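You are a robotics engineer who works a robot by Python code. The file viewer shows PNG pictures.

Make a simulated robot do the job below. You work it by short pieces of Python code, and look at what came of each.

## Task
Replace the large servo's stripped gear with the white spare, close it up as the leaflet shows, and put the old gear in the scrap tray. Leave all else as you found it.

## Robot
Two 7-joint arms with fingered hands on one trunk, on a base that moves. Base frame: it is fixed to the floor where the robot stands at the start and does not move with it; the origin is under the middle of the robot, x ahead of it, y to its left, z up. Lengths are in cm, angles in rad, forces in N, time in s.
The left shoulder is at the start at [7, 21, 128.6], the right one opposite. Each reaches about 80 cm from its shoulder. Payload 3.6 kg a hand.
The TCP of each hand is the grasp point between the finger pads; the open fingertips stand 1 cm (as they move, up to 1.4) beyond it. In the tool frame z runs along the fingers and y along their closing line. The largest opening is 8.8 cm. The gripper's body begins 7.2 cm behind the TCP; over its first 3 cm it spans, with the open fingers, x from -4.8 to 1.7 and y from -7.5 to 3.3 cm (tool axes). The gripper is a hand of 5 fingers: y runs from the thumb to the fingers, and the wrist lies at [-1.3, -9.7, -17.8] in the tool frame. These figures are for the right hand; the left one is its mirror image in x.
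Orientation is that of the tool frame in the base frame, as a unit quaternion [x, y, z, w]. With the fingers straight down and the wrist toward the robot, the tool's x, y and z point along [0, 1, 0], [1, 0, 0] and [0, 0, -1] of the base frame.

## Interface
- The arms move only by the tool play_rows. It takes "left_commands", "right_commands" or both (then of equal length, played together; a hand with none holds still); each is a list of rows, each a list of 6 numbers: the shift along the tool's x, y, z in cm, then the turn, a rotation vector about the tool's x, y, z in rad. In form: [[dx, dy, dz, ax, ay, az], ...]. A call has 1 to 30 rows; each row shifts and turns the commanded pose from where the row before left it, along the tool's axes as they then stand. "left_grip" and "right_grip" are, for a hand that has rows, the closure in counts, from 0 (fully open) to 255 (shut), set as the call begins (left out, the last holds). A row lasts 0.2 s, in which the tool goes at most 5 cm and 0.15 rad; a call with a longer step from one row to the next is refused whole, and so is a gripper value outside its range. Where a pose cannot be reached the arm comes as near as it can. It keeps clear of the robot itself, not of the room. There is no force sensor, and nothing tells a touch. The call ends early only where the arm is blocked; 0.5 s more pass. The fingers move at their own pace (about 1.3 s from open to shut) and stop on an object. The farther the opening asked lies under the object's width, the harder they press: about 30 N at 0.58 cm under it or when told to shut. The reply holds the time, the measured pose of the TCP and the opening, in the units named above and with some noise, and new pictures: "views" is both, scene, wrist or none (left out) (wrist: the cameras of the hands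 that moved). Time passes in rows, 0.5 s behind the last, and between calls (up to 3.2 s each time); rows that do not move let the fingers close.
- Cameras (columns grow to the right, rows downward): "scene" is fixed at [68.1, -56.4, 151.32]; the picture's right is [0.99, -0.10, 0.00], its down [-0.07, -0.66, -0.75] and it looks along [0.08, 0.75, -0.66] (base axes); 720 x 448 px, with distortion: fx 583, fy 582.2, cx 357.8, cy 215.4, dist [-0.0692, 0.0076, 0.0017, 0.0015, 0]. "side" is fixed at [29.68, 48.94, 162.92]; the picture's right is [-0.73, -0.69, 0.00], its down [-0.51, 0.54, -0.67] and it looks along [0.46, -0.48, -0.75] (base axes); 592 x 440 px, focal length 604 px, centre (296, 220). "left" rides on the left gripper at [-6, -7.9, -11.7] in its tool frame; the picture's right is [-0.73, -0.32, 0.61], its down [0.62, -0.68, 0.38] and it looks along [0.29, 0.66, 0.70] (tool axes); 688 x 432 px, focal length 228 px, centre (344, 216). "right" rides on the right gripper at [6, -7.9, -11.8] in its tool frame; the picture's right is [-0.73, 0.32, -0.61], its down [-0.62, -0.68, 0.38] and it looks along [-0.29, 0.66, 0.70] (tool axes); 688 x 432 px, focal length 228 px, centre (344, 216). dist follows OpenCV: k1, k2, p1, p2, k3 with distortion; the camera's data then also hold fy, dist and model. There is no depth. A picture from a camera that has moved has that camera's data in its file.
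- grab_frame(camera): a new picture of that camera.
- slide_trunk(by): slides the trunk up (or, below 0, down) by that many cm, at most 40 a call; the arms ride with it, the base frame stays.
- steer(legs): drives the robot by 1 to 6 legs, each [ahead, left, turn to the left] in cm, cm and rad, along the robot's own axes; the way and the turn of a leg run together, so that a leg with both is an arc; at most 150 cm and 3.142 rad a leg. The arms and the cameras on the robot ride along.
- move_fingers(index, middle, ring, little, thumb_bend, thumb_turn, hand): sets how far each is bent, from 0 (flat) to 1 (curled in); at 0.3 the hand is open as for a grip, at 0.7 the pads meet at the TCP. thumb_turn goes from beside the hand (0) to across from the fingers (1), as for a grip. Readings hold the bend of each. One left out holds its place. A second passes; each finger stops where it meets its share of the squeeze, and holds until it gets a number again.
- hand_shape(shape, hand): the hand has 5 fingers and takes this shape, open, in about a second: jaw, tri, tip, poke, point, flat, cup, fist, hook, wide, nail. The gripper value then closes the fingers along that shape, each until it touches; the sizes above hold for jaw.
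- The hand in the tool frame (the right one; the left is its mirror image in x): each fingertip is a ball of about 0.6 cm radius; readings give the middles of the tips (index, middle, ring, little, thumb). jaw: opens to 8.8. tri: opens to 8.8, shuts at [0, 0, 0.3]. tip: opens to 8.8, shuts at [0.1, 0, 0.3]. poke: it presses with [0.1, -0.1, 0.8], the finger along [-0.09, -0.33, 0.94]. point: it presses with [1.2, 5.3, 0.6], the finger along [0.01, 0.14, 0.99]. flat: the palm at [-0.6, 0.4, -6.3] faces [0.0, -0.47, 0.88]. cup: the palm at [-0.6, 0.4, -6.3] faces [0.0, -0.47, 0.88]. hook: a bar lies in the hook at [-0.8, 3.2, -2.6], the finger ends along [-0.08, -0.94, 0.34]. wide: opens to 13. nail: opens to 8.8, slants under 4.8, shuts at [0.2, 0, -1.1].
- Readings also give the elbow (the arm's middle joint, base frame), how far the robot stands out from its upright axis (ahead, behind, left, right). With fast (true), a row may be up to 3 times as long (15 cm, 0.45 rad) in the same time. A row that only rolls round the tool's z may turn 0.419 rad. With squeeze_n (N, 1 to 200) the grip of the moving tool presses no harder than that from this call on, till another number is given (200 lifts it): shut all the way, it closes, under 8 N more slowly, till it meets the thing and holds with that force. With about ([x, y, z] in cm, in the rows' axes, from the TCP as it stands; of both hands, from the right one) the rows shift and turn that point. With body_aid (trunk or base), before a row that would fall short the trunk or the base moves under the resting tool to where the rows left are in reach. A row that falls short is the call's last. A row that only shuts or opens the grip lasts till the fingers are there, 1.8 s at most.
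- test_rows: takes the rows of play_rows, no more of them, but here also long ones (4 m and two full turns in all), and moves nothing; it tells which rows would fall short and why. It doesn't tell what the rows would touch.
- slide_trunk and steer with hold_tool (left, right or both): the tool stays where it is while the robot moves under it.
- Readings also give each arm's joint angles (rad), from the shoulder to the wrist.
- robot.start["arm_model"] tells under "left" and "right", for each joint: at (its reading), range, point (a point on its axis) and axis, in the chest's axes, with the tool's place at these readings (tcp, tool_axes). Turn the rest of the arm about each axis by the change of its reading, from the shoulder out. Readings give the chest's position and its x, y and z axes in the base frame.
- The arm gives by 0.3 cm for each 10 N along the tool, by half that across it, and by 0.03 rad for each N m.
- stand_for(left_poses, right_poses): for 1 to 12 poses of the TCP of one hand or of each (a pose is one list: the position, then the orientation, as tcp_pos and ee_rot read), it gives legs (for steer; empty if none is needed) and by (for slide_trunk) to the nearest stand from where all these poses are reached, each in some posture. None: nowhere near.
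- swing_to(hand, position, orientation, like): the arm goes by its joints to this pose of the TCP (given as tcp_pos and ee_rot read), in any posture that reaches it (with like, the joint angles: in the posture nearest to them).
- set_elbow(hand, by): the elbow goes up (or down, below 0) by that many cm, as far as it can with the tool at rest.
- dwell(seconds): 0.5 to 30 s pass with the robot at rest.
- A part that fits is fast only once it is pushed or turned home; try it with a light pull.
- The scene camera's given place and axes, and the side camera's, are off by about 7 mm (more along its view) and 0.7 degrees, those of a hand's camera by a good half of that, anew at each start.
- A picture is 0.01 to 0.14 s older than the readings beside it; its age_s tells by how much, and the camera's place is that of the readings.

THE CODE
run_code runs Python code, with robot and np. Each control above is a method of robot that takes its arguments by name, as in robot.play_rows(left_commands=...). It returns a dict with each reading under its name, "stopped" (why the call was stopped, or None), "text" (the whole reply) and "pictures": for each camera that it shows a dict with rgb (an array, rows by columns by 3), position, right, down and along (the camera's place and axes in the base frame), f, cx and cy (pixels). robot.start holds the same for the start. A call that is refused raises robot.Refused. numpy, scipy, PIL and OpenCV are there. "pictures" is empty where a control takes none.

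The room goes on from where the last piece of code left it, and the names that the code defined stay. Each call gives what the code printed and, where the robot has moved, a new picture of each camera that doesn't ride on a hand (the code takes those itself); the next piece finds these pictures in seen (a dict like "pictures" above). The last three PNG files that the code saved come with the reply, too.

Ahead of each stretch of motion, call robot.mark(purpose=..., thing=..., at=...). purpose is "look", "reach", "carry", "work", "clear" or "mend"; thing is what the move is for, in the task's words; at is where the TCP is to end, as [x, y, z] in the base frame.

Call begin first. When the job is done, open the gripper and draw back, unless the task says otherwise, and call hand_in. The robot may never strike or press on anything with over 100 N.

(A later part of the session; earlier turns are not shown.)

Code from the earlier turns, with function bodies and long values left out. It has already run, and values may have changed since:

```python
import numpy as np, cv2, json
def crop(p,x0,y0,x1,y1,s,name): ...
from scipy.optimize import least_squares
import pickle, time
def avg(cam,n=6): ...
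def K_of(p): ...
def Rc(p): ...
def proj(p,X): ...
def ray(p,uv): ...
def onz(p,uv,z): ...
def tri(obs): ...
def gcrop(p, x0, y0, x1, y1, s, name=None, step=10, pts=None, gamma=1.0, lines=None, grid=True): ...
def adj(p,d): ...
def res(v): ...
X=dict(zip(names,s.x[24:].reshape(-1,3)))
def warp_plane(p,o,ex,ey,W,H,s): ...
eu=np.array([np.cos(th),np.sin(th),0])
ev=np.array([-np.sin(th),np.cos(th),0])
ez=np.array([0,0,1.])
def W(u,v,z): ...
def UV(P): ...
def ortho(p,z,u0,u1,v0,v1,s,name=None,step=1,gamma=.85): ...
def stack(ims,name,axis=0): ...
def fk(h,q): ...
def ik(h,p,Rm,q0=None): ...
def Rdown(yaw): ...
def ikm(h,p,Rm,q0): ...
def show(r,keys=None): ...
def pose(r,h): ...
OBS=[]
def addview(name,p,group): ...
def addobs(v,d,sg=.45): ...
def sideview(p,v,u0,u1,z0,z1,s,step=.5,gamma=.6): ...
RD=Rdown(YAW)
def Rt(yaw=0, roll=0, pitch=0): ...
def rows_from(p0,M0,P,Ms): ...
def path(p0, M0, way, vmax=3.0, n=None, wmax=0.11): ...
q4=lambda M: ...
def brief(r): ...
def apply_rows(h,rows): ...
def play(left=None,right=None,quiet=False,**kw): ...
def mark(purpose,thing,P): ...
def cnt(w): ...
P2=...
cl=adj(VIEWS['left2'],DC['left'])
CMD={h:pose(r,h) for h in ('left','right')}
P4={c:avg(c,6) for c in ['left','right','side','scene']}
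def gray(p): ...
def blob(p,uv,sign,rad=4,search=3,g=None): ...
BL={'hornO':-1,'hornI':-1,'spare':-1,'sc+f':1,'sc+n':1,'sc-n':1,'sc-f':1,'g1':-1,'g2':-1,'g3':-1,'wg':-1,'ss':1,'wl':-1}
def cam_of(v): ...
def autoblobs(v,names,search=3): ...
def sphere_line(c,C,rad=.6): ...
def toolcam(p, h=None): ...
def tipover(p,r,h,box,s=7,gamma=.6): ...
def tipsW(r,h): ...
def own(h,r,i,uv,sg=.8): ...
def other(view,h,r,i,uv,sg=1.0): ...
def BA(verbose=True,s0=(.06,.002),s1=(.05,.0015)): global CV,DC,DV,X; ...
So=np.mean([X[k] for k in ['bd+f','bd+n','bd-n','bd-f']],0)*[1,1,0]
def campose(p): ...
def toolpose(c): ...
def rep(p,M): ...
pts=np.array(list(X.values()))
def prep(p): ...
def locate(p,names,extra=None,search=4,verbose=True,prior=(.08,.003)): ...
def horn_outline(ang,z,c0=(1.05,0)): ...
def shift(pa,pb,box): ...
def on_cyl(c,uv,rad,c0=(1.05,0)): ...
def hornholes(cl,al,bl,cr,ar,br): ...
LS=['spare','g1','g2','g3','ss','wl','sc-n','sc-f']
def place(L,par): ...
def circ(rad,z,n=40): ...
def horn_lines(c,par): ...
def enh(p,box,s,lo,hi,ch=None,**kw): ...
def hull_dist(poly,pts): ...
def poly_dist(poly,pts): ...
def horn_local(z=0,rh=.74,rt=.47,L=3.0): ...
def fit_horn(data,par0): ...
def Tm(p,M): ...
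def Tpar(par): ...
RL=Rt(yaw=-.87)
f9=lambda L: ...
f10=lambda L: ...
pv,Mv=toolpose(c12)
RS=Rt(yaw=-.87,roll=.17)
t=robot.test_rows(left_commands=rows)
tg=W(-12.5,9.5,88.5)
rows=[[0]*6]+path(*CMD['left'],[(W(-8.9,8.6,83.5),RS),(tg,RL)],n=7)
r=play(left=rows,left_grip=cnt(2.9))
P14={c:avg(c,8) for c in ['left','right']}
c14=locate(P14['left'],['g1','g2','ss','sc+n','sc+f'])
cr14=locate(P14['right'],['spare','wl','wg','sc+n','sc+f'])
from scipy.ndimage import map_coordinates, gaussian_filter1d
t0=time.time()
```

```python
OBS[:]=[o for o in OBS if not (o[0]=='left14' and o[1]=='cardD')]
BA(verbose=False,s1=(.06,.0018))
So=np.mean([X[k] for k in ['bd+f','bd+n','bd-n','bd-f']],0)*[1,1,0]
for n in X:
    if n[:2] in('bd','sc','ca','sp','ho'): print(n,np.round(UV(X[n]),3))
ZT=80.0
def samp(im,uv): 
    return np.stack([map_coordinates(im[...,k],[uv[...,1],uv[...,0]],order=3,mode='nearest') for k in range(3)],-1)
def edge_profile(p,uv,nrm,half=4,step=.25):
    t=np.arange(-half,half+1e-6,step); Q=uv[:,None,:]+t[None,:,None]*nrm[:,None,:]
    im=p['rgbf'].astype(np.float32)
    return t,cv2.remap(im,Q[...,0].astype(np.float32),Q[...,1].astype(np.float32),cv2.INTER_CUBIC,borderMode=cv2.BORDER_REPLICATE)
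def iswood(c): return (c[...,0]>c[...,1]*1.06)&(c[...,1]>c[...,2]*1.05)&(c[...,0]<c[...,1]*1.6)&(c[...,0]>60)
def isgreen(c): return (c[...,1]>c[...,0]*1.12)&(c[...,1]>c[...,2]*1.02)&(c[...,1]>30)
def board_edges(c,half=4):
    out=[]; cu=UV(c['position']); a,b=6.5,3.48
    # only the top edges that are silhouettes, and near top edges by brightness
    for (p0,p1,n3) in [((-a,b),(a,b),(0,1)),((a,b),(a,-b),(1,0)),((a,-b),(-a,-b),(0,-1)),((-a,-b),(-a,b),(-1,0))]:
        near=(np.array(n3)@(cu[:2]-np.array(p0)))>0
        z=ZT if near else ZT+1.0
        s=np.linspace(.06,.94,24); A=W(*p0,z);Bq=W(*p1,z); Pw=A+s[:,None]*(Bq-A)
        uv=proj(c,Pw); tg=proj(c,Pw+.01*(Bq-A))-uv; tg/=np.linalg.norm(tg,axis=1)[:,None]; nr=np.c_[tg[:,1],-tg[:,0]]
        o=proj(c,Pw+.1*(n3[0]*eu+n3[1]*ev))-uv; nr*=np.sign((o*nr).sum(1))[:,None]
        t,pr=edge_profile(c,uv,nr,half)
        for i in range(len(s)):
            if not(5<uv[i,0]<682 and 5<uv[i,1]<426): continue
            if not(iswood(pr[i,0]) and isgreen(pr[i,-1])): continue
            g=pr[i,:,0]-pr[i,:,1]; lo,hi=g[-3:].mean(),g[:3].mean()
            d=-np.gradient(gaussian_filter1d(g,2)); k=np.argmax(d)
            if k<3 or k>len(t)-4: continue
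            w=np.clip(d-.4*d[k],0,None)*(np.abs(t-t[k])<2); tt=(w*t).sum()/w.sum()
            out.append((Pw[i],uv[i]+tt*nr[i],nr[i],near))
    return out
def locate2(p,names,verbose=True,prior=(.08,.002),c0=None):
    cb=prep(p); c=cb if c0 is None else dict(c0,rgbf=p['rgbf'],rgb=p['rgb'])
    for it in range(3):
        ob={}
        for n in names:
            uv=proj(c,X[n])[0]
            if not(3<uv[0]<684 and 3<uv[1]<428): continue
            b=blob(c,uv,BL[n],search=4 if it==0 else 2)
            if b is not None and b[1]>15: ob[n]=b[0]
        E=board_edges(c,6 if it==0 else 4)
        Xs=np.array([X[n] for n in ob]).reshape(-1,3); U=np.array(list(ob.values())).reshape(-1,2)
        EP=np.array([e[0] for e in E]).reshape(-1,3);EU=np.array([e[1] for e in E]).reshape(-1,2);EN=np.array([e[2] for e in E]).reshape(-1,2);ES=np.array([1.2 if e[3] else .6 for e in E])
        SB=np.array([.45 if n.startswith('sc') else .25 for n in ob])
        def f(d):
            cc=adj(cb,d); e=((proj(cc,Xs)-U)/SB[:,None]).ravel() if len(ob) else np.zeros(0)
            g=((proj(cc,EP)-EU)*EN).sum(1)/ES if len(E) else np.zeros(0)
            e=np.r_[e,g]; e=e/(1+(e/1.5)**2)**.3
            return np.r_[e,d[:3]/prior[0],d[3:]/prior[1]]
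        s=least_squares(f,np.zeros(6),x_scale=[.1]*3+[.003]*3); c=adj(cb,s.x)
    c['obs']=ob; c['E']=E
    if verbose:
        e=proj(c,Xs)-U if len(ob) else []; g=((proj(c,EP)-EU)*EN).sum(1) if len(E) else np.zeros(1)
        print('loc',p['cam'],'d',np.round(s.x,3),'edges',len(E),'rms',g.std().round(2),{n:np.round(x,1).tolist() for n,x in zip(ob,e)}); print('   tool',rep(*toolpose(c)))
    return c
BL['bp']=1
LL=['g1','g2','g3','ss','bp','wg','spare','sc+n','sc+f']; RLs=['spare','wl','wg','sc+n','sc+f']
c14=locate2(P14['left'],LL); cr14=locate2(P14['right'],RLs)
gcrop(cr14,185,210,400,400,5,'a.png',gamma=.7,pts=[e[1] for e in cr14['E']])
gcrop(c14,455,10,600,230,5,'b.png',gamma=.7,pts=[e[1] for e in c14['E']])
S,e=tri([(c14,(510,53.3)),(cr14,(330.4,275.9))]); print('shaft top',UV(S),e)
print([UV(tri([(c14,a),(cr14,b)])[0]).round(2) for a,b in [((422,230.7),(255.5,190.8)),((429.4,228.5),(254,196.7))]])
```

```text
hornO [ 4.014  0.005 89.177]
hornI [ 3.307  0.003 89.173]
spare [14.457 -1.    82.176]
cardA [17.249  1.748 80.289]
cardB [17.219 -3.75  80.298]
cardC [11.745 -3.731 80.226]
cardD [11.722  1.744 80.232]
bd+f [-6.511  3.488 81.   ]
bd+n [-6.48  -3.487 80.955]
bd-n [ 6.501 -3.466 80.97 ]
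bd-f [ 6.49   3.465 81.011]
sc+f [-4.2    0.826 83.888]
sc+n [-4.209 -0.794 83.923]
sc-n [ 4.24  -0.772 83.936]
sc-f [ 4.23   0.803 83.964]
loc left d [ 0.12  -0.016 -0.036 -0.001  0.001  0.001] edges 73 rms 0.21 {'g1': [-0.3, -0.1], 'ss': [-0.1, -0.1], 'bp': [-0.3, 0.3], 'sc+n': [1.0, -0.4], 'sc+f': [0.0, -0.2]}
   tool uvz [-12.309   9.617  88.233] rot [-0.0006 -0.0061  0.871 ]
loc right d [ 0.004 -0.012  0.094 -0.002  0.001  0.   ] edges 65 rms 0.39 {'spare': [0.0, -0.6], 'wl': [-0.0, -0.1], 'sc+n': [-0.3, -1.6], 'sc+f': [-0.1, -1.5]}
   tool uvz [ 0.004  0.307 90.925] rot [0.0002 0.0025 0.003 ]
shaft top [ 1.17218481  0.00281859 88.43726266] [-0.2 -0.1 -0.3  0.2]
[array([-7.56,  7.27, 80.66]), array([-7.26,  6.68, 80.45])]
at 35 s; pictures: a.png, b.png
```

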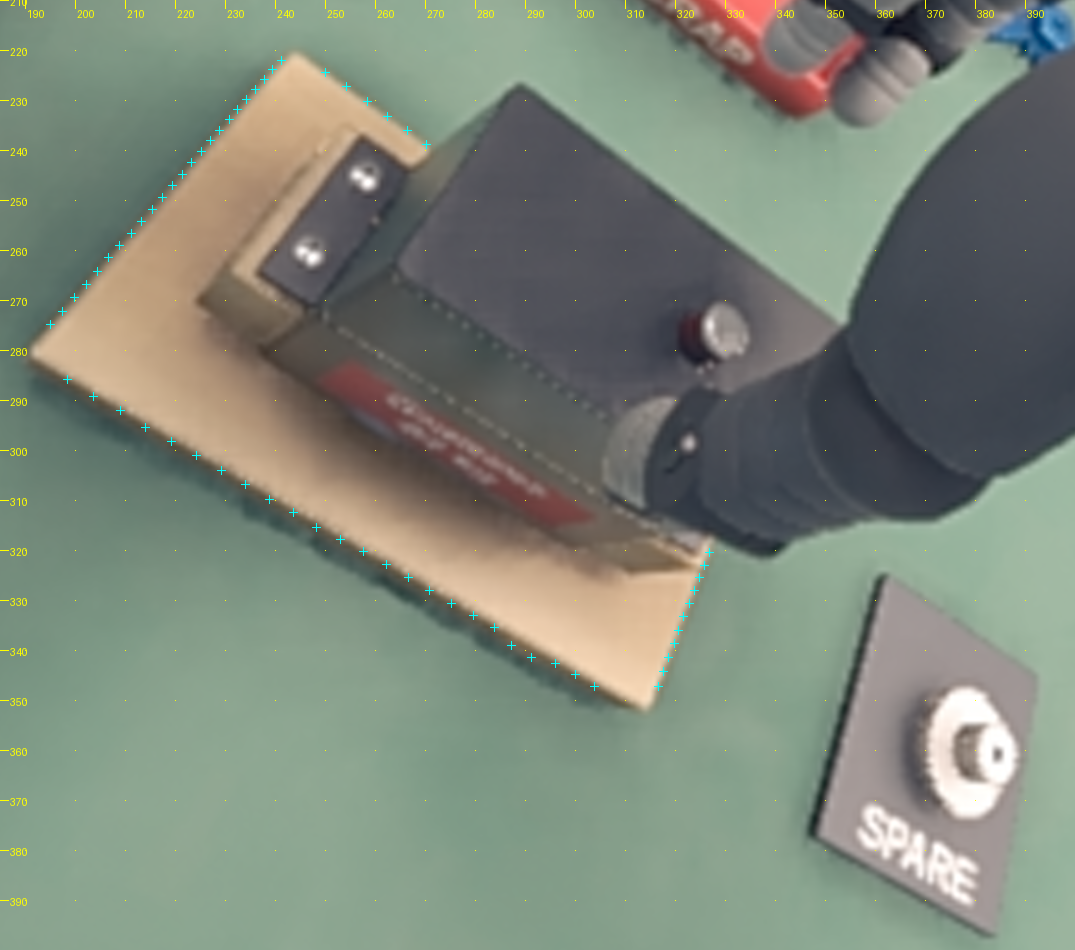

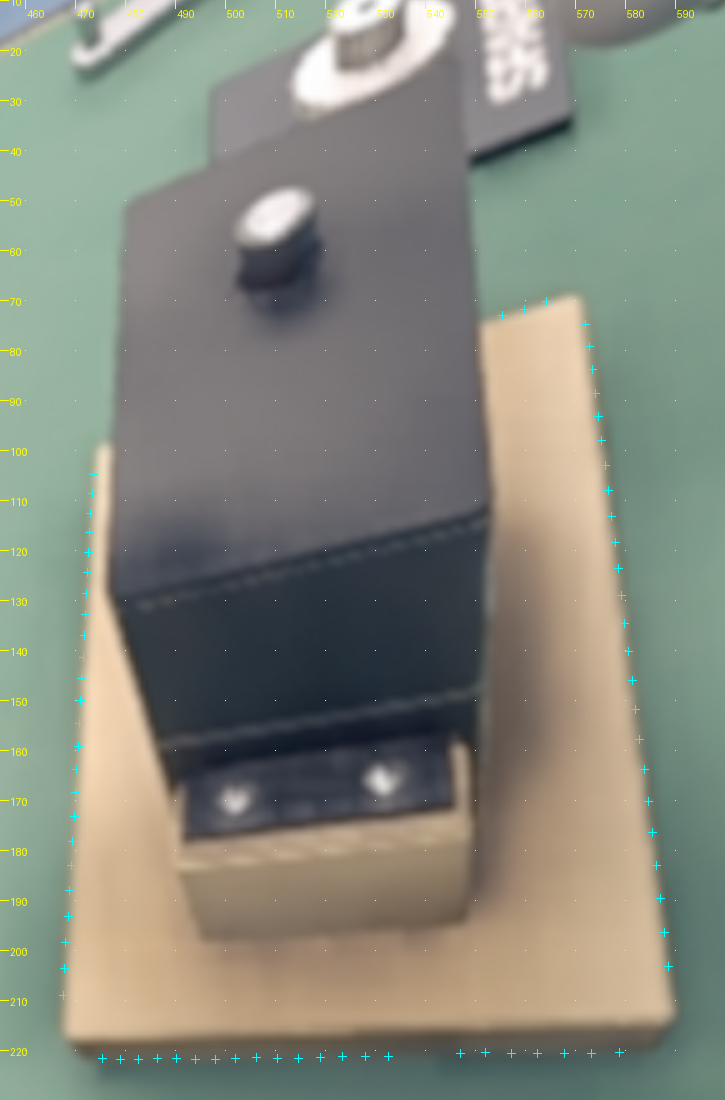

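```python
def board_edges(c,half=4):
    out=[]; cu=UV(c['position']); a,b=6.5,3.485
    for (p0,p1,n3) in [((-a,b),(a,b),(0,1)),((a,b),(a,-b),(1,0)),((a,-b),(-a,-b),(0,-1)),((-a,-b),(-a,b),(-1,0))]:
        near=(np.array(n3)@(cu[:2]-np.array(p0)))>0
        s=np.linspace(.06,.94,24); A=W(*p0,80.985);Bq=W(*p1,80.985); Pw=A+s[:,None]*(Bq-A)
        uv=proj(c,Pw); tg=proj(c,Pw+.01*(Bq-A))-uv; tg/=np.linalg.norm(tg,axis=1)[:,None]; nr=np.c_[tg[:,1],-tg[:,0]]
        o=proj(c,Pw+.1*(n3[0]*eu+n3[1]*ev))-uv; nr*=np.sign((o*nr).sum(1))[:,None]
        side=((proj(c,Pw-ez)-uv)*nr).sum(1) if near else np.zeros(len(s))
        t,pr=edge_profile(c,uv,nr,half); out2=edge_profile(c,uv+nr*(np.maximum(side,0)+half)[:,None],nr,.25)[1][:,1]
        for i in range(len(s)):
            if not(5<uv[i,0]<682 and 5<uv[i,1]<426): continue
            if not(iswood(pr[i,0]) and isgreen(out2[i])): continue
            g=pr[i,:,0]; d=-np.gradient(gaussian_filter1d(g,2)); k=np.argmax(d)
            if k<3 or k>len(t)-4 or d[k]<2: continue
            w=np.clip(d-.5*d[k],0,None)*(np.abs(t-t[k])<2); tt=(w*t).sum()/w.sum()
            out.append((Pw[i],uv[i]+tt*nr[i],nr[i],False))
    return out
c14=locate2(P14['left'],LL); cr14=locate2(P14['right'],RLs)
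for PP,nm in ((P4['left'],LS),(P4['right'],LS),(P2['right'],RLs+['g1'])): locate2(PP,nm)
gcrop(cr14,185,210,400,400,5,'a.png',gamma=.7,pts=[e[1] for e in cr14['E']])
S,e=tri([(c14,(510,53.3)),(cr14,(330.4,275.9))]); print('shaft top',UV(S),e)
```

```text
loc left d [ 0.016 -0.042 -0.122  0.001 -0.001  0.   ] edges 75 rms 0.2 {'g1': [-0.2, 0.1], 'ss': [0.0, 0.1], 'bp': [-0.1, 0.4], 'sc+n': [0.9, -0.1], 'sc+f': [0.1, -0.0]}
   tool uvz [-12.35    9.622  88.348] rot [ 0.0014 -0.0051  0.8716]
loc right d [ 0.012 -0.104  0.105 -0.001 -0.001 -0.002] edges 65 rms 0.15 {'spare': [-0.1, -0.1], 'wl': [-0.2, 0.2], 'sc+n': [-0.7, -0.5], 'sc+f': [-0.5, -0.5]}
   tool uvz [-0.025  0.373 90.961] rot [-0.0002  0.0025  0.0052]
loc left d [ 0.124 -0.023  0.104  0.001 -0.     0.   ] edges 65 rms 0.25 {'spare': [0.1, -0.0], 'g1': [-0.0, 0.0], 'g2': [-0.1, -0.1], 'g3': [-0.0, -0.1], 'ss': [-0.0, 0.2], 'wl': [-1.7, 0.1], 'sc-n': [-0.3, -0.2], 'sc-f': [-0.0, -0.1]}
   tool uvz [ 1.29   0.391 92.354] rot [ 0.0007 -0.002  -0.0019]
loc right d [-0.003  0.019 -0.011 -0.    -0.001  0.001] edges 39 rms 0.1 {'spare': [-0.3, -0.1], 'g1': [0.0, -0.0], 'g2': [-0.0, 0.1], 'g3': [-0.0, -0.1], 'ss': [-0.0, -0.2], 'wl': [-0.0, -0.0], 'sc-n': [-0.3, -0.5], 'sc-f': [-0.3, -0.6]}
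   tool uvz [23.749  1.054 95.76 ] rot [ 0.0012 -0.0016 -0.0042]
loc right d [-0.007 -0.063 -0.033  0.     0.    -0.001] edges 89 rms 0.17 {'spare': [-0.2, -0.1], 'wl': [-0.0, -0.0], 'wg': [-0.1, 0.0], 'sc+n': [-1.6, 0.3], 'sc+f': [-1.1, -0.8], 'g1': [0.1, 0.1]}
   tool uvz [ 4.108  6.22  96.992] rot [ 0.003  -0.0023 -0.0035]
shaft top [ 1.08418503  0.00133015 88.57822747] [-0.3 -0.2 -0.4  0.2]
at 35 s; pictures: a.png
```

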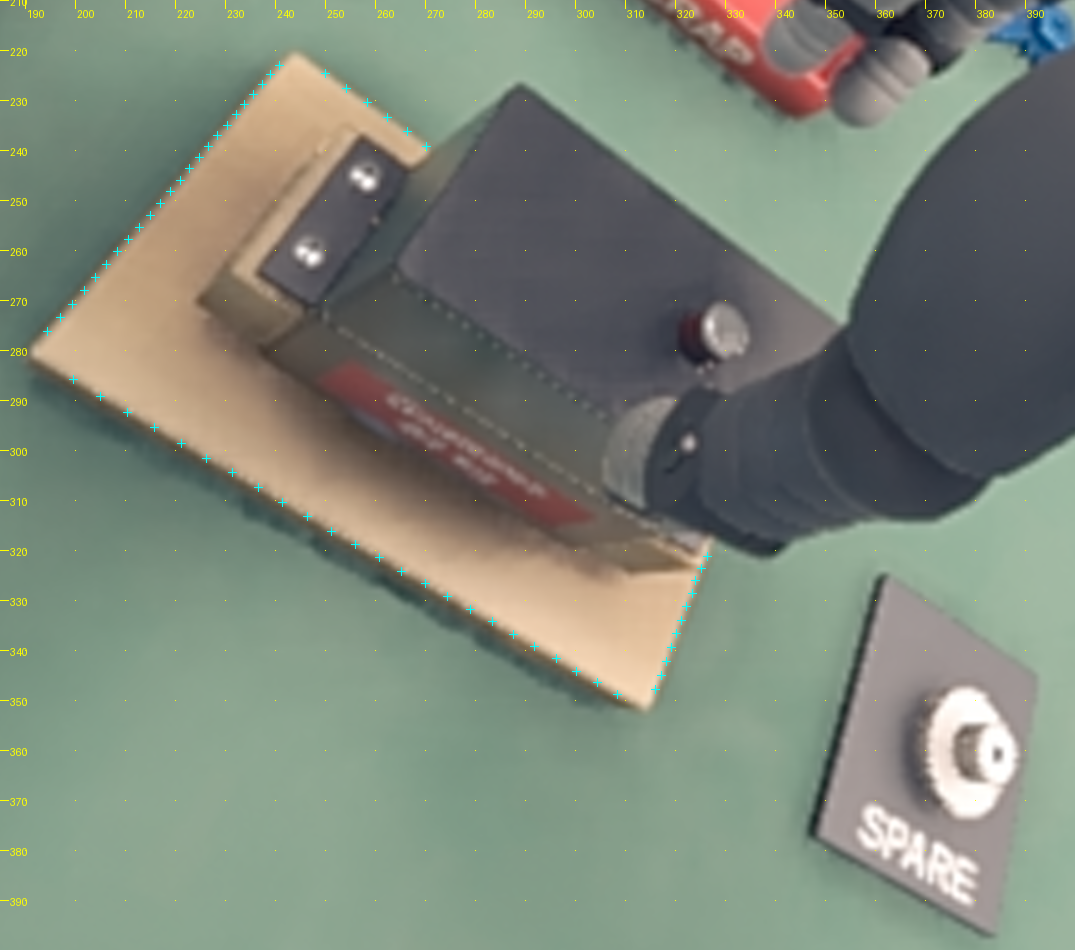

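```python
CMD['right']=toolpose(cr14)
tg=W(0,0,87.05)
mark('reach',"large servo's cover",tg)
r=play(right=path(*CMD['right'],[(W(0,0,89),RD),(tg,RD)],n=5))
def look(n=6,L=None,Rr=None,verbose=True):
    global cl,cr
    pl=avg('left',n); pr=avg('right',n)
    cl=locate2(pl,L or LL,verbose); cr=locate2(pr,Rr or RLs,verbose); return cl,cr
def tipsV(c,r,h='right'):
    p,M=toolpose(c); return p+np.array(r[h+'_fingertips'])@M.T
cl15,cr15=look(); Tv=tipsV(cr,r); print([np.round(UV(Tv[i]),2) for i in (0,1,4)])
stack([gcrop(cl,430,10,620,200,4,gamma=.6,lines=[sphere_line(cl,Tv[i]) for i in (0,1,4)]),gcrop(cr,220,170,410,360,4,gamma=.6,lines=[sphere_line(cr,Tv[i]) for i in (0,1,4)])],'a.png',1)
```

```text
t 36.0 trunk [20.18, -3.93, 121.34]
left uvz [-12.47   9.55  88.28] err [ 0.05  0.07 -0.22] rot err [-0.001 -0.005  0.001] w 2.99 tips [[-0.73, 2.03, 0.4], [0.73, 2.01, 0.3], [-0.01, -2.23, 0.18]] q [ 1.47  0.78 -1.91  1.35  1.92 -0.56 -0.52]
right uvz [-0.02  0.02 87.08] err [-0.02  0.02  0.03] rot err [-0.001 -0.002  0.   ] w 5.62 tips [[0.7, 3.41, 0.39], [-0.68, 3.4, 0.22], [0.01, -3.41, 0.26]] q [ 1.55  0.02 -2.08  1.58 -2.31  1.18 -1.24]
loc left d [ 0.004 -0.026 -0.126  0.001 -0.001  0.   ] edges 72 rms 0.19 {'g1': [-0.1, 0.0], 'ss': [0.0, 0.1], 'bp': [-0.1, 0.4], 'sc+n': [1.2, -0.1], 'sc+f': [0.4, -0.1]}
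   tool uvz [-12.372   9.637  88.377] rot [ 0.0009 -0.0043  0.8709]
loc right d [ 0.07   0.006 -0.058  0.001 -0.001  0.001] edges 61 rms 0.18 {'spare': [-0.0, 0.0], 'wl': [-0.1, -0.1], 'sc+n': [-0.6, -0.4], 'sc+f': [-0.7, -0.4]}
   tool uvz [-0.065  0.006 87.148] rot [-0.0029 -0.004  -0.0011]
[array([-0.77,  3.42, 86.76]), array([ 0.61,  3.41, 86.94]), array([-0.07, -3.4 , 86.88])]
at 36 s; pictures: scene, side, a.png
```

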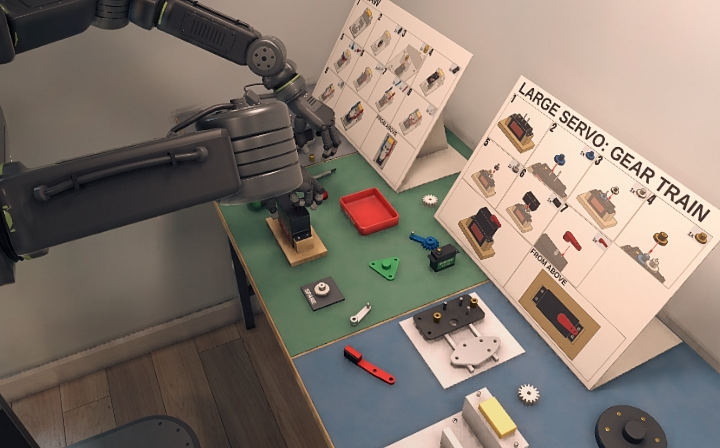

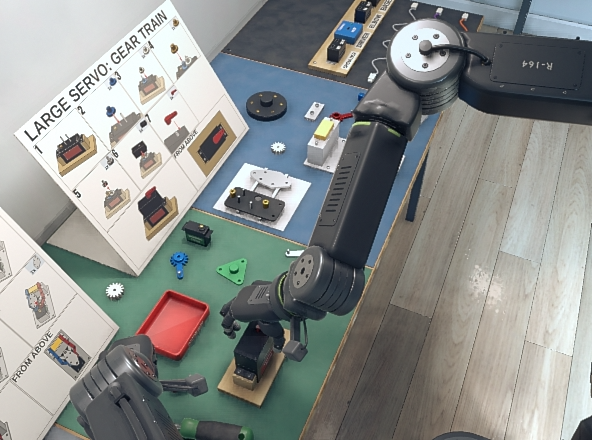

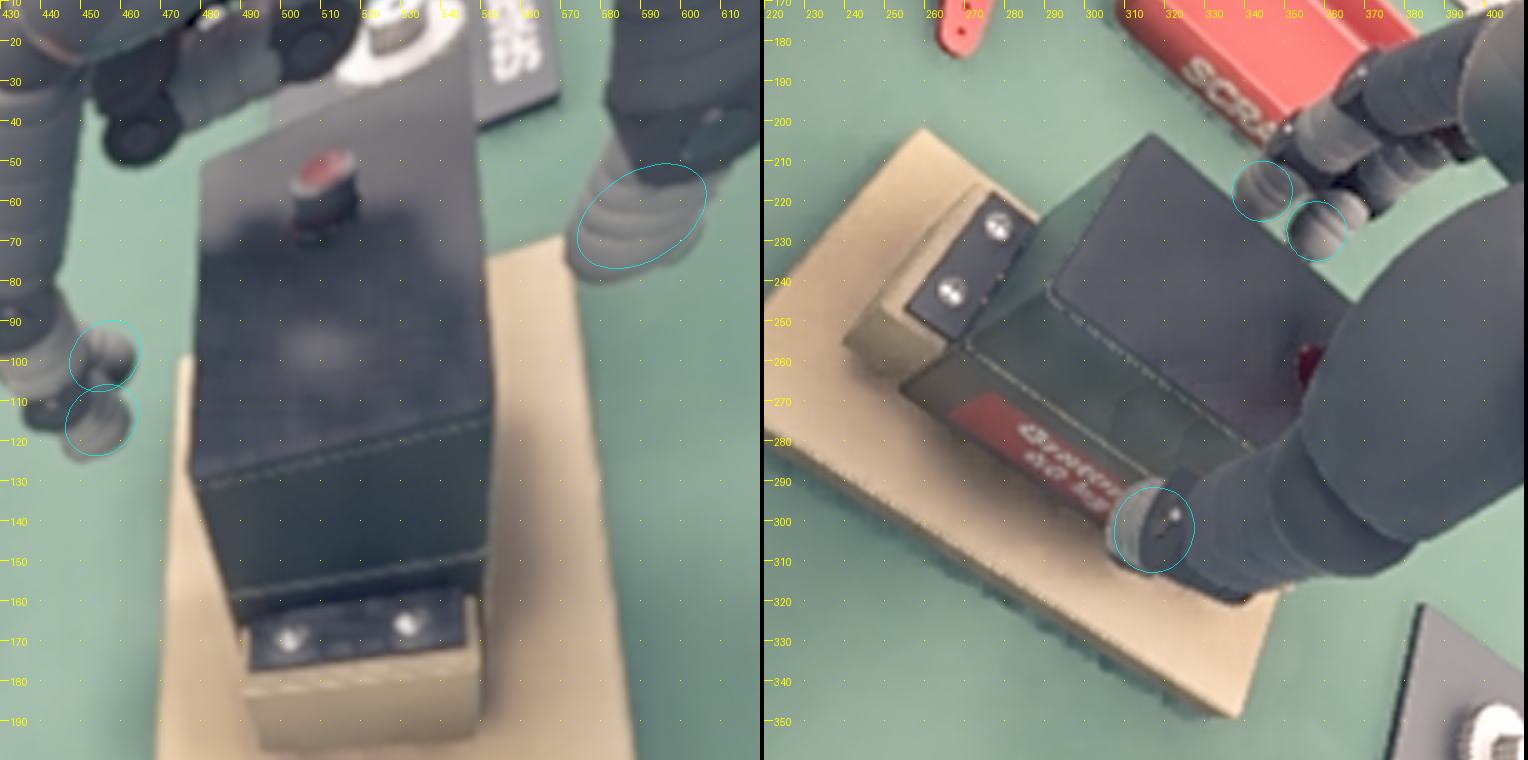

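```python
r=play(right=[[0]*6],right_grip=255,squeeze_n=10); r16=r; print(r['right_bend'])
cl16,cr16=look(); COVER_REF=dict(cl=cl,cr=cr,r=r,cmd=CMD['right'])
mark('work',"large servo's cover",CMD['right'][0]+.45*ez)
r=play(right=[[0,0,-.15,0,0,0]]*3); r17=r; print(r['right_bend'])
cl17,cr17=look()
stack([gcrop(c,440,10,600,230,4,gamma=.5) for c in (cl16,cl17)],'a.png',1)
stack([gcrop(c,220,180,380,350,4,gamma=.5) for c in (cr16,cr17)],'b.png',1)
```

```text
t 37.7 trunk [20.19, -3.93, 121.33]
left uvz [-12.46   9.55  88.28] err [ 0.06  0.06 -0.22] rot err [-0.001 -0.005  0.001] w 2.99 tips [[-0.73, 2.03, 0.4], [0.73, 2.01, 0.3], [-0.01, -2.23, 0.18]] q [ 1.47  0.78 -1.91  1.35  1.92 -0.56 -0.52]
right uvz [ 0.16 -0.14 87.1 ] err [ 0.16 -0.14  0.05] rot err [-0.001 -0.002  0.   ] w 3.1 tips [[0.69, 2.13, 0.32], [-0.75, 2.11, 0.24], [0.0, -2.33, 0.16]] q [ 1.55  0.02 -2.08  1.58 -2.32  1.18 -1.24]
[0.56, 0.57, 0.97, 0.98, 0.55, 1.0]
loc left d [ 0.003 -0.023 -0.129  0.001 -0.001  0.   ] edges 66 rms 0.18 {'g1': [-0.1, 0.0], 'g2': [-1.3, 2.2], 'g3': [0.2, -0.3], 'ss': [-0.1, 0.1], 'bp': [0.0, 0.2], 'sc+n': [1.1, -0.3], 'sc+f': [0.4, -0.5]}
   tool uvz [-12.363   9.632  88.379] rot [ 0.0008 -0.0045  0.871 ]
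loc right d [ 0.005 -0.008 -0.009  0.001 -0.     0.   ] edges 62 rms 0.44 {'spare': [0.0, 0.1], 'wl': [-0.1, -0.1], 'sc+n': [-0.8, -0.5], 'sc+f': [-0.6, -0.2]}
   tool uvz [ 0.039 -0.002 87.125] rot [-0.0037 -0.0023 -0.0013]
t 38.6 trunk [20.29, -3.79, 121.33]
left uvz [-12.58   9.54  88.28] err [-0.06  0.05 -0.22] rot err [-0.001 -0.003  0.001] w 2.99 tips [[-0.73, 2.03, 0.4], [0.73, 2.01, 0.3], [-0.01, -2.23, 0.18]] q [ 1.47  0.78 -1.91  1.36  1.92 -0.56 -0.51]
right uvz [ 0.    0.03 87.1 ] err [ 0.    0.03 -0.4 ] rot err [ 0.    -0.003  0.   ] w 3.08 tips [[0.69, 2.13, 0.32], [-0.88, 2.18, 0.28], [0.0, -2.33, 0.16]] q [ 1.56  0.02 -2.08  1.59 -2.31  1.18 -1.24]
[0.57, 0.57, 1.0, 1.0, 0.55, 1.0]
loc left d [ 0.018 -0.014  0.011  0.001 -0.001 -0.001] edges 66 rms 0.18 {'g1': [-0.2, 0.2], 'g3': [0.2, -0.3], 'ss': [0.1, 0.0], 'bp': [0.1, 0.5], 'sc+n': [1.0, -0.1], 'sc+f': [0.4, -0.1]}
   tool uvz [-12.386   9.701  88.336] rot [ 0.0001 -0.0045  0.8714]
loc right d [ 0.063 -0.006  0.035  0.    -0.    -0.   ] edges 62 rms 0.42 {'spare': [-0.1, -0.2], 'wl': [-0.1, 0.1], 'sc+n': [-0.9, -0.4]}
   tool uvz [ 0.018  0.02  87.185] rot [ 0.0001 -0.0033 -0.0012]
at 39 s; pictures: scene, side, a.png, b.png
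```

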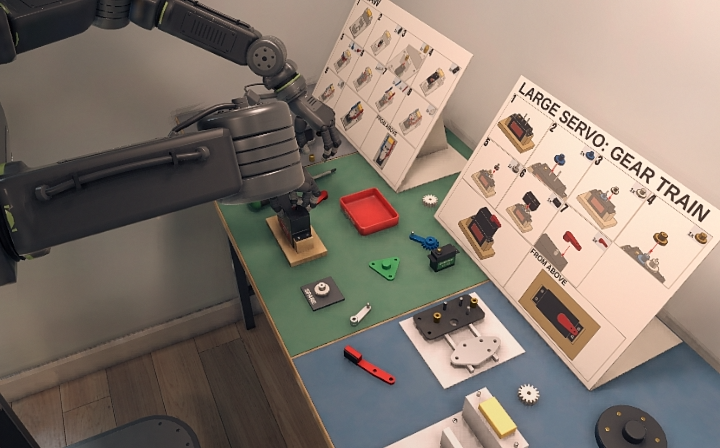

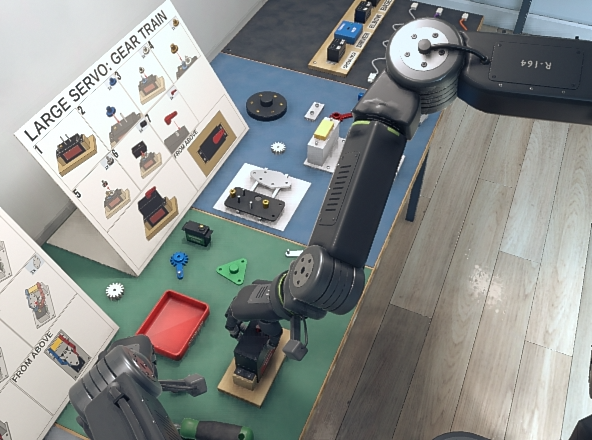

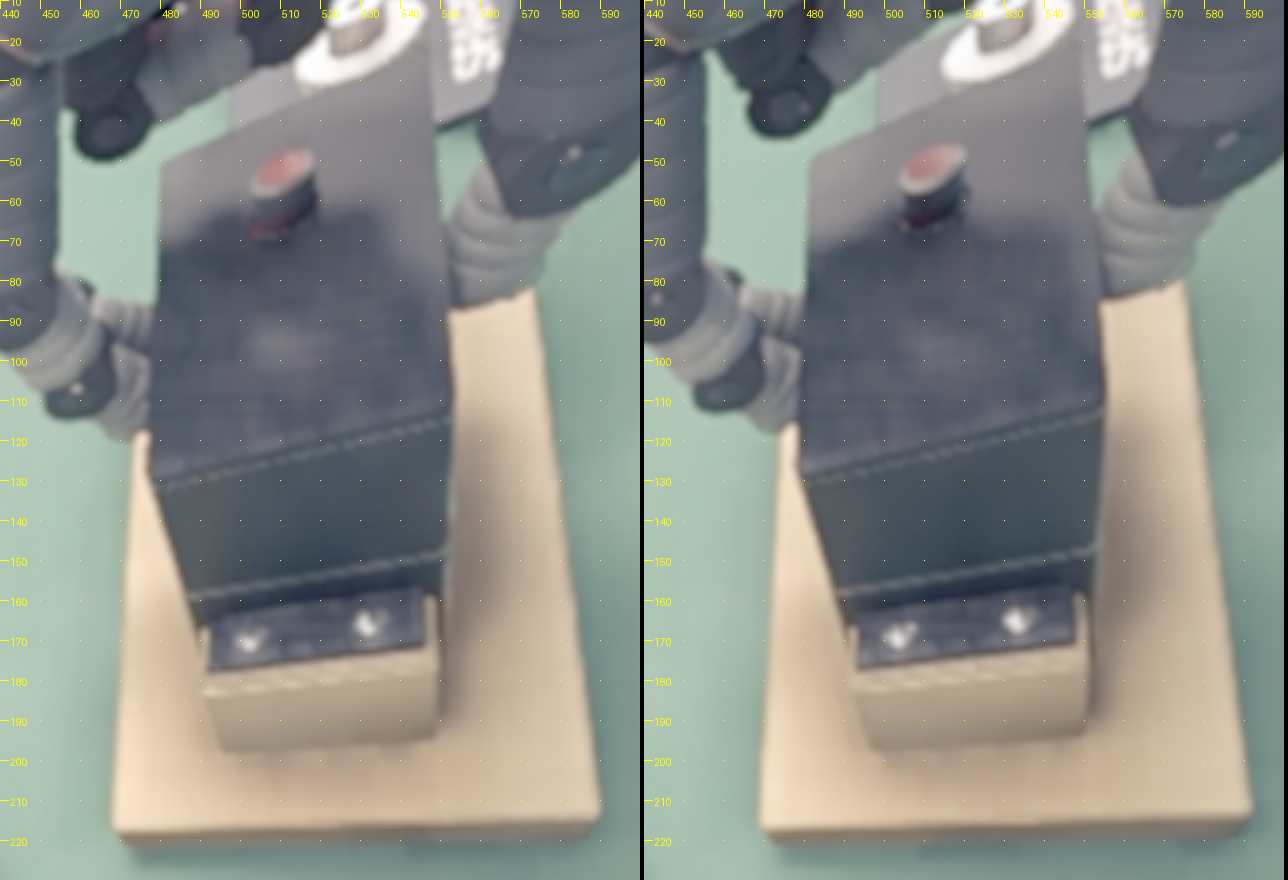

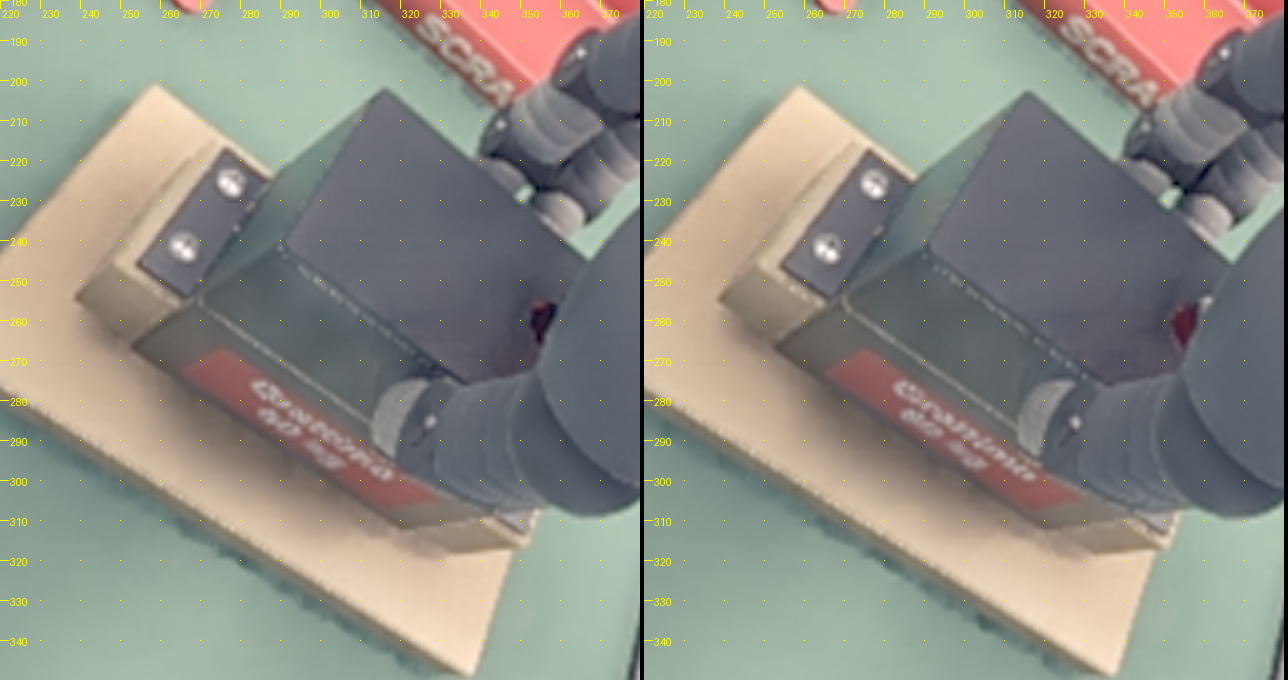

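```python
mark('work',"large servo's cover",CMD['right'][0]+.3*ez)
r=play(right=[[0,0,0,0,0,0],[0,0,-.1,0,0,0],[0,0,-.1,0,0,0],[0,0,-.1,0,0,0]],squeeze_n=18); r18=r; print(r['right_bend'])
cl18,cr18=look()
stack([gcrop(cl,440,10,600,230,4,gamma=.5),gcrop(cr,220,160,400,380,4,gamma=.5)],'a.png',1)
```

```text
t 40.0 trunk [20.25, -3.93, 121.39]
left uvz [-12.43   9.46  88.38] err [ 0.1  -0.02 -0.12] rot err [-0.001 -0.003 -0.001] w 2.99 tips [[-0.73, 2.03, 0.4], [0.73, 2.01, 0.3], [-0.01, -2.23, 0.18]] q [ 1.47  0.78 -1.91  1.35  1.92 -0.56 -0.52]
right uvz [ 0.02 -0.07 87.72] err [ 0.02 -0.07 -0.08] rot err [-0.004 -0.002  0.   ] w 2.73 tips [[0.72, 1.98, 0.35], [-0.82, 1.94, 0.28], [0.15, -2.35, 0.28]] q [ 1.57  0.02 -2.07  1.6  -2.3   1.19 -1.24]
[0.57, 0.57, 1.0, 1.0, 0.55, 1.0]
loc left d [ 0.065  0.016  0.045  0.001 -0.001 -0.001] edges 66 rms 0.19 {'g1': [0.1, 0.0], 'g2': [0.1, 0.0], 'g3': [-1.9, -0.7], 'ss': [0.0, 0.1], 'bp': [0.0, 0.4], 'sc+n': [1.3, -0.1], 'sc+f': [0.3, -0.4]}
   tool uvz [-12.372   9.623  88.401] rot [ 0.0005 -0.0035  0.8706]
loc right d [ 0.067 -0.141 -0.032  0.    -0.001 -0.001] edges 63 rms 0.47 {'spare': [-0.1, -0.1], 'wl': [-0.1, 0.3], 'sc+n': [-1.0, -0.5], 'sc+f': [-0.6, -0.3]}
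   tool uvz [-0.022 -0.06  87.882] rot [-0.0038 -0.0025 -0.0006]
at 40 s; pictures: scene, side, a.png
```

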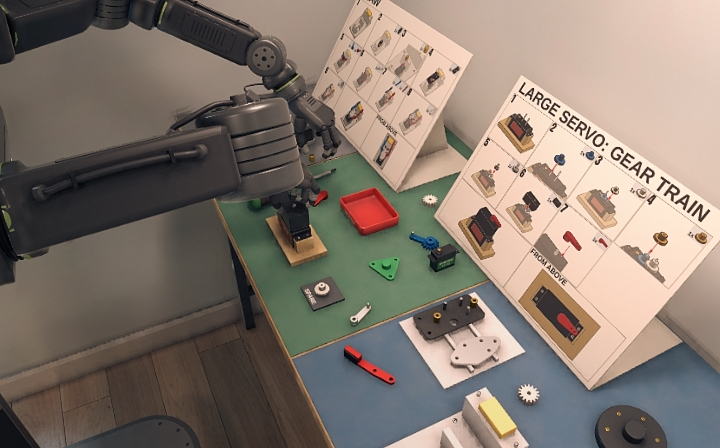

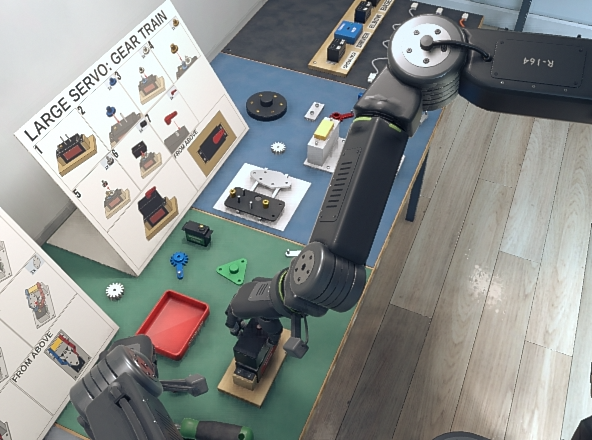

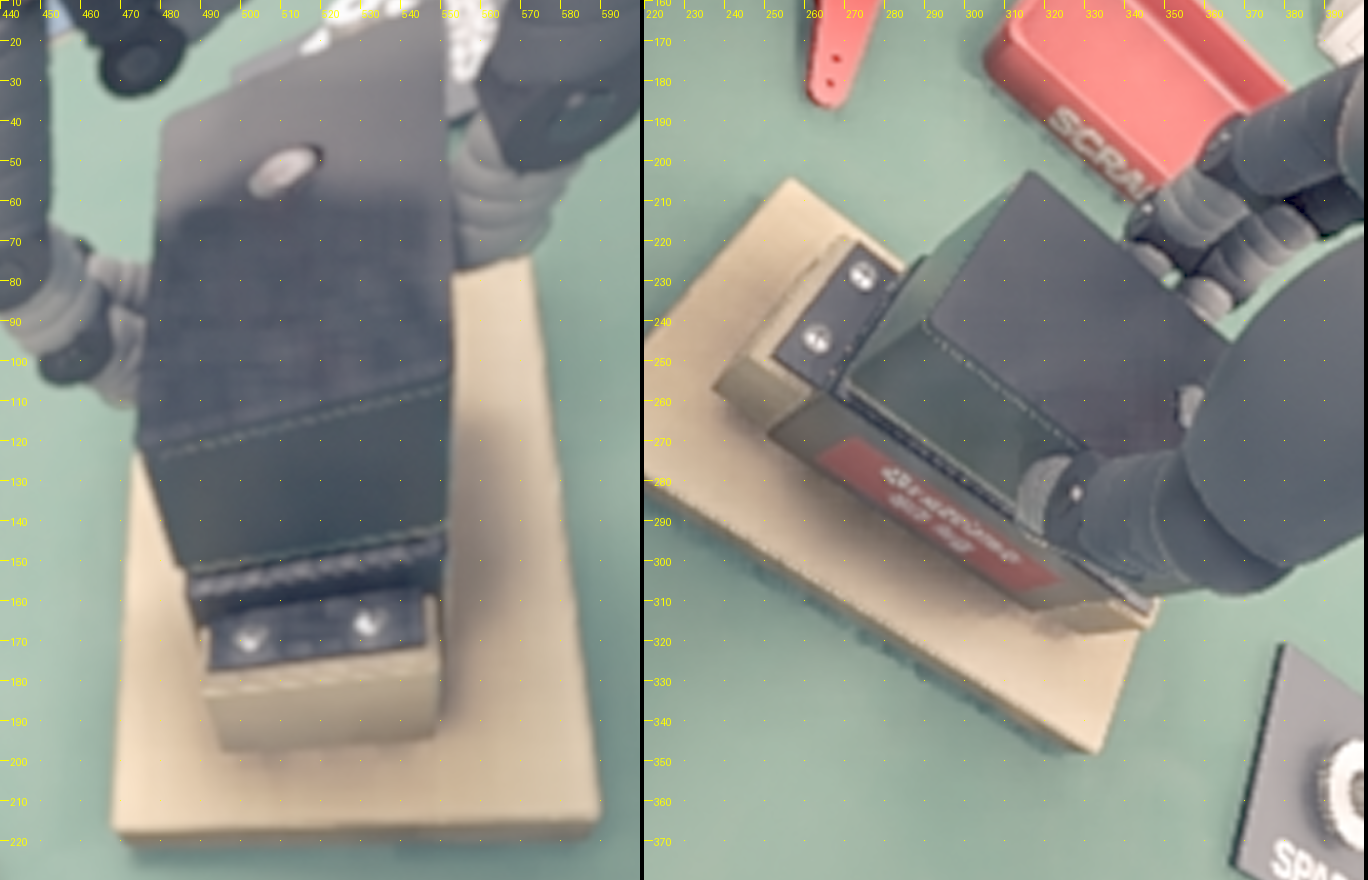

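```python
mark('carry',"large servo's cover",CMD['right'][0]+4.6*ez)
r=play(right=[[0,0,-d,0,0,0] for d in (.3,.5,.7,.9,1.1,1.1)],squeeze_n=9); r19=r
cl19,cr19=look(8)
stack([gcrop(cl,440,0,600,220,4.5,gamma=.6),gcrop(cr,210,180,390,400,4.5,gamma=.6)],'a.png',1)
```

```text
t 41.7 trunk [20.26, -3.93, 121.39]
left uvz [-12.42   9.48  88.38] err [ 0.1  -0.01 -0.12] rot err [-0.002 -0.004 -0.001] w 2.99 tips [[-0.73, 2.03, 0.4], [0.73, 2.01, 0.3], [-0.01, -2.23, 0.18]] q [ 1.47  0.78 -1.91  1.35  1.92 -0.56 -0.52]
right uvz [-0.05 -0.16 92.37] err [-0.05 -0.16 -0.03] rot err [-0.004 -0.002  0.   ] w 2.88 tips [[0.81, 1.91, 0.47], [-0.65, 2.0, 0.33], [0.02, -2.41, 0.26]] q [ 1.66  0.05 -2.02  1.67 -2.22  1.23 -1.27]
loc left d [ 0.061  0.03   0.021  0.001 -0.002 -0.001] edges 72 rms 0.19 {'g1': [0.0, 0.0], 'g2': [0.0, 0.0], 'g3': [-0.2, -0.2], 'ss': [-0.1, 0.3], 'bp': [0.1, 0.3], 'sc+n': [1.2, -0.1], 'sc+f': [-0.0, 0.1]}
   tool uvz [-12.384   9.622  88.408] rot [ 0.0009 -0.0041  0.8705]
loc right d [ 0.036 -0.069  0.02   0.    -0.001 -0.   ] edges 71 rms 0.16 {'wl': [-0.0, 0.1], 'sc+n': [-0.7, -0.3], 'sc+f': [-0.4, -0.2]}
   tool uvz [ 0.047 -0.106 92.353] rot [-0.0019 -0.0005 -0.0005]
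at 42 s; pictures: scene, side, a.png
```

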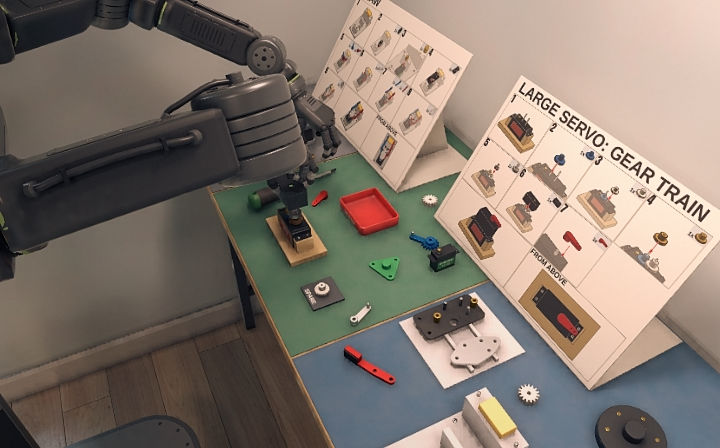

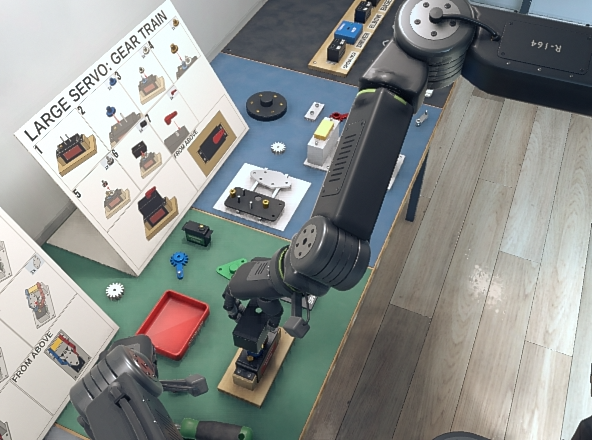

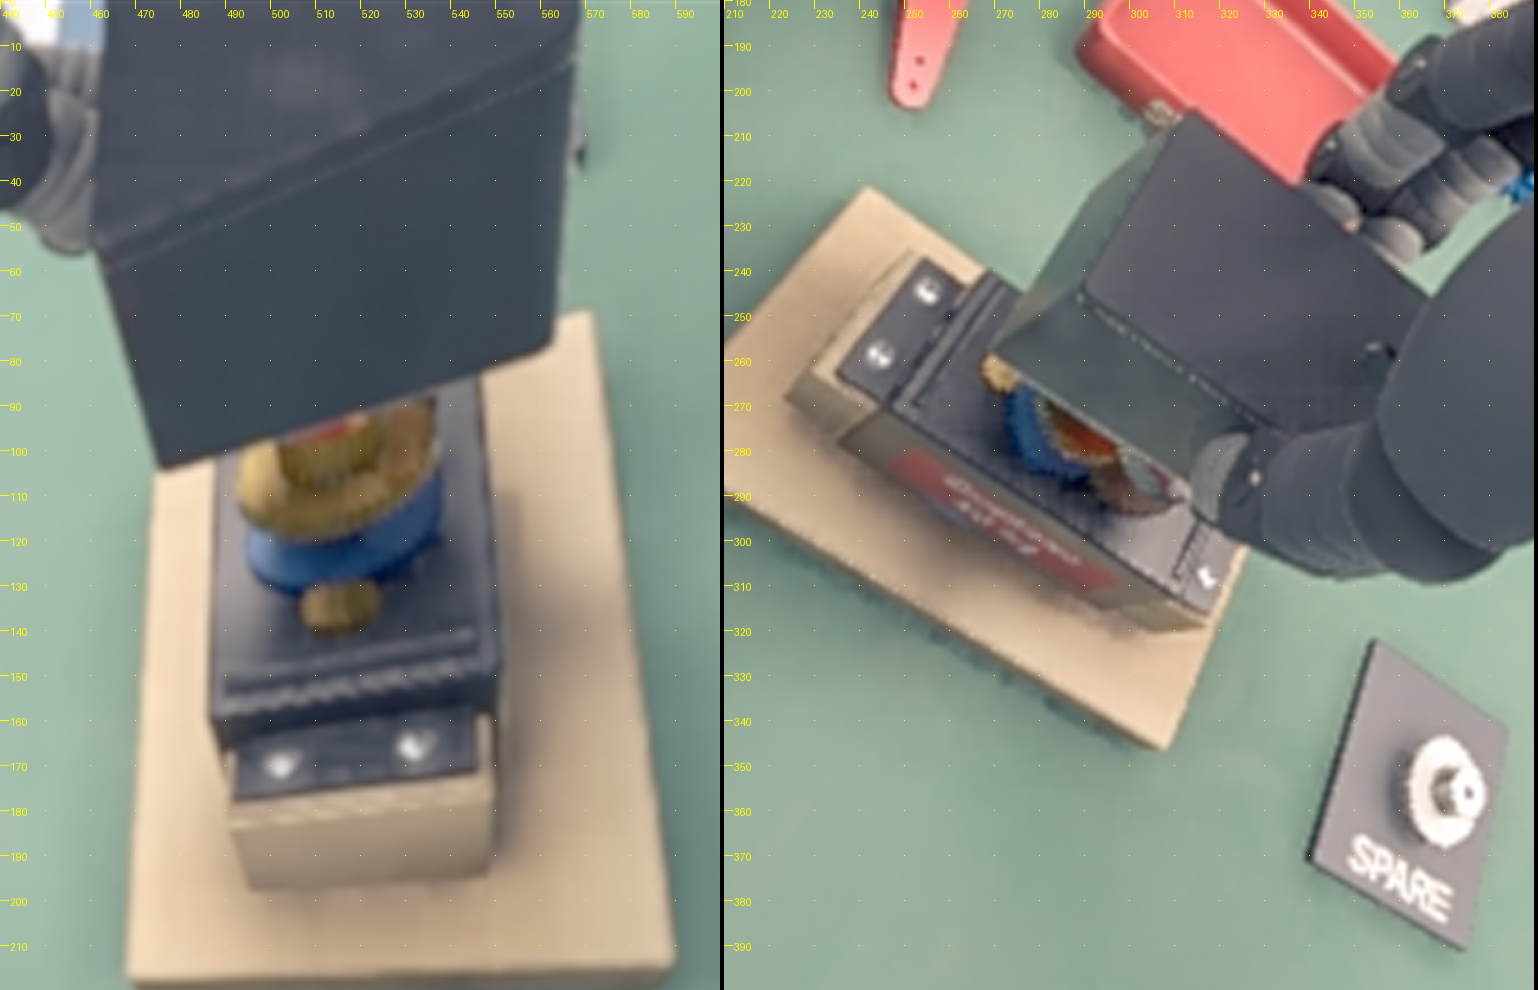

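```python
tg=W(15,6.2,82.55)
rows=path(*CMD['right'],[(W(8.8,3.6,91.8),RD),(W(14.5,6.0,86),RD),(tg,RD)],n=12)
t=robot.test_rows(right_commands=rows); print(t['text'])
mark('carry',"large servo's cover",tg)
r=play(right=rows); r20=r
pl=avg('left',10); cl20=cl=locate2(pl,['g1','ss','bp','sc+n','sc+f','spare']); pr=avg('right',6); cr20=cr=locate2(pr,['sc-n','sc-f','wg'])
P20={c:avg(c,6) for c in ('side','scene')}
gcrop(cl,470,30,570,170,8,'a.png',gamma=.7); gcrop(cr,0,0,688,432,2,'b.png',step=50)
```

```text
every row is in reach
right fingertips at the last pose, as now bent (base frame): [[77.2, 9.6, 82.2], [77.7, 8.2, 82.3], [75.9, 6.1, 88.1], [76.1, 5.1, 88.5], [73.3, 7.4, 82.3]]
t 44.6 trunk [20.28, -4.01, 121.01]
left uvz [-12.4    9.49  88.39] err [ 0.13  0.01 -0.11] rot err [-0.002 -0.004  0.002] w 2.99 tips [[-0.73, 2.03, 0.4], [0.73, 2.01, 0.3], [-0.01, -2.23, 0.18]] q [ 1.48  0.78 -1.91  1.36  1.92 -0.56 -0.51]
right uvz [15.24  6.09 82.6 ] err [ 0.24 -0.11  0.05] rot err [-0.001 -0.002  0.   ] w 2.91 tips [[0.81, 1.91, 0.47], [-0.65, 2.0, 0.33], [0.05, -2.36, 0.25]] q [ 1.52  0.38 -2.19  1.59 -2.46  0.9  -1.37]
loc left d [ 0.066  0.013  0.02   0.001 -0.001 -0.002] edges 80 rms 0.14 {'g1': [0.0, -0.0], 'ss': [0.1, 0.1], 'bp': [-0.0, 0.4], 'sc+n': [0.9, -0.1], 'sc+f': [0.2, -0.3]}
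   tool uvz [-12.347   9.633  88.426] rot [ 0.0009 -0.0025  0.8707]
loc right d [ 0.067  0.012 -0.002  0.     0.     0.001] edges 41 rms 0.1 {'sc-f': [-2.0, -1.9], 'wg': [-0.4, -0.0]}
   tool uvz [15.292  6.09  82.781] rot [ 0.0003 -0.0026 -0.0016]
at 45 s; pictures: scene, side, a.png, b.png
```

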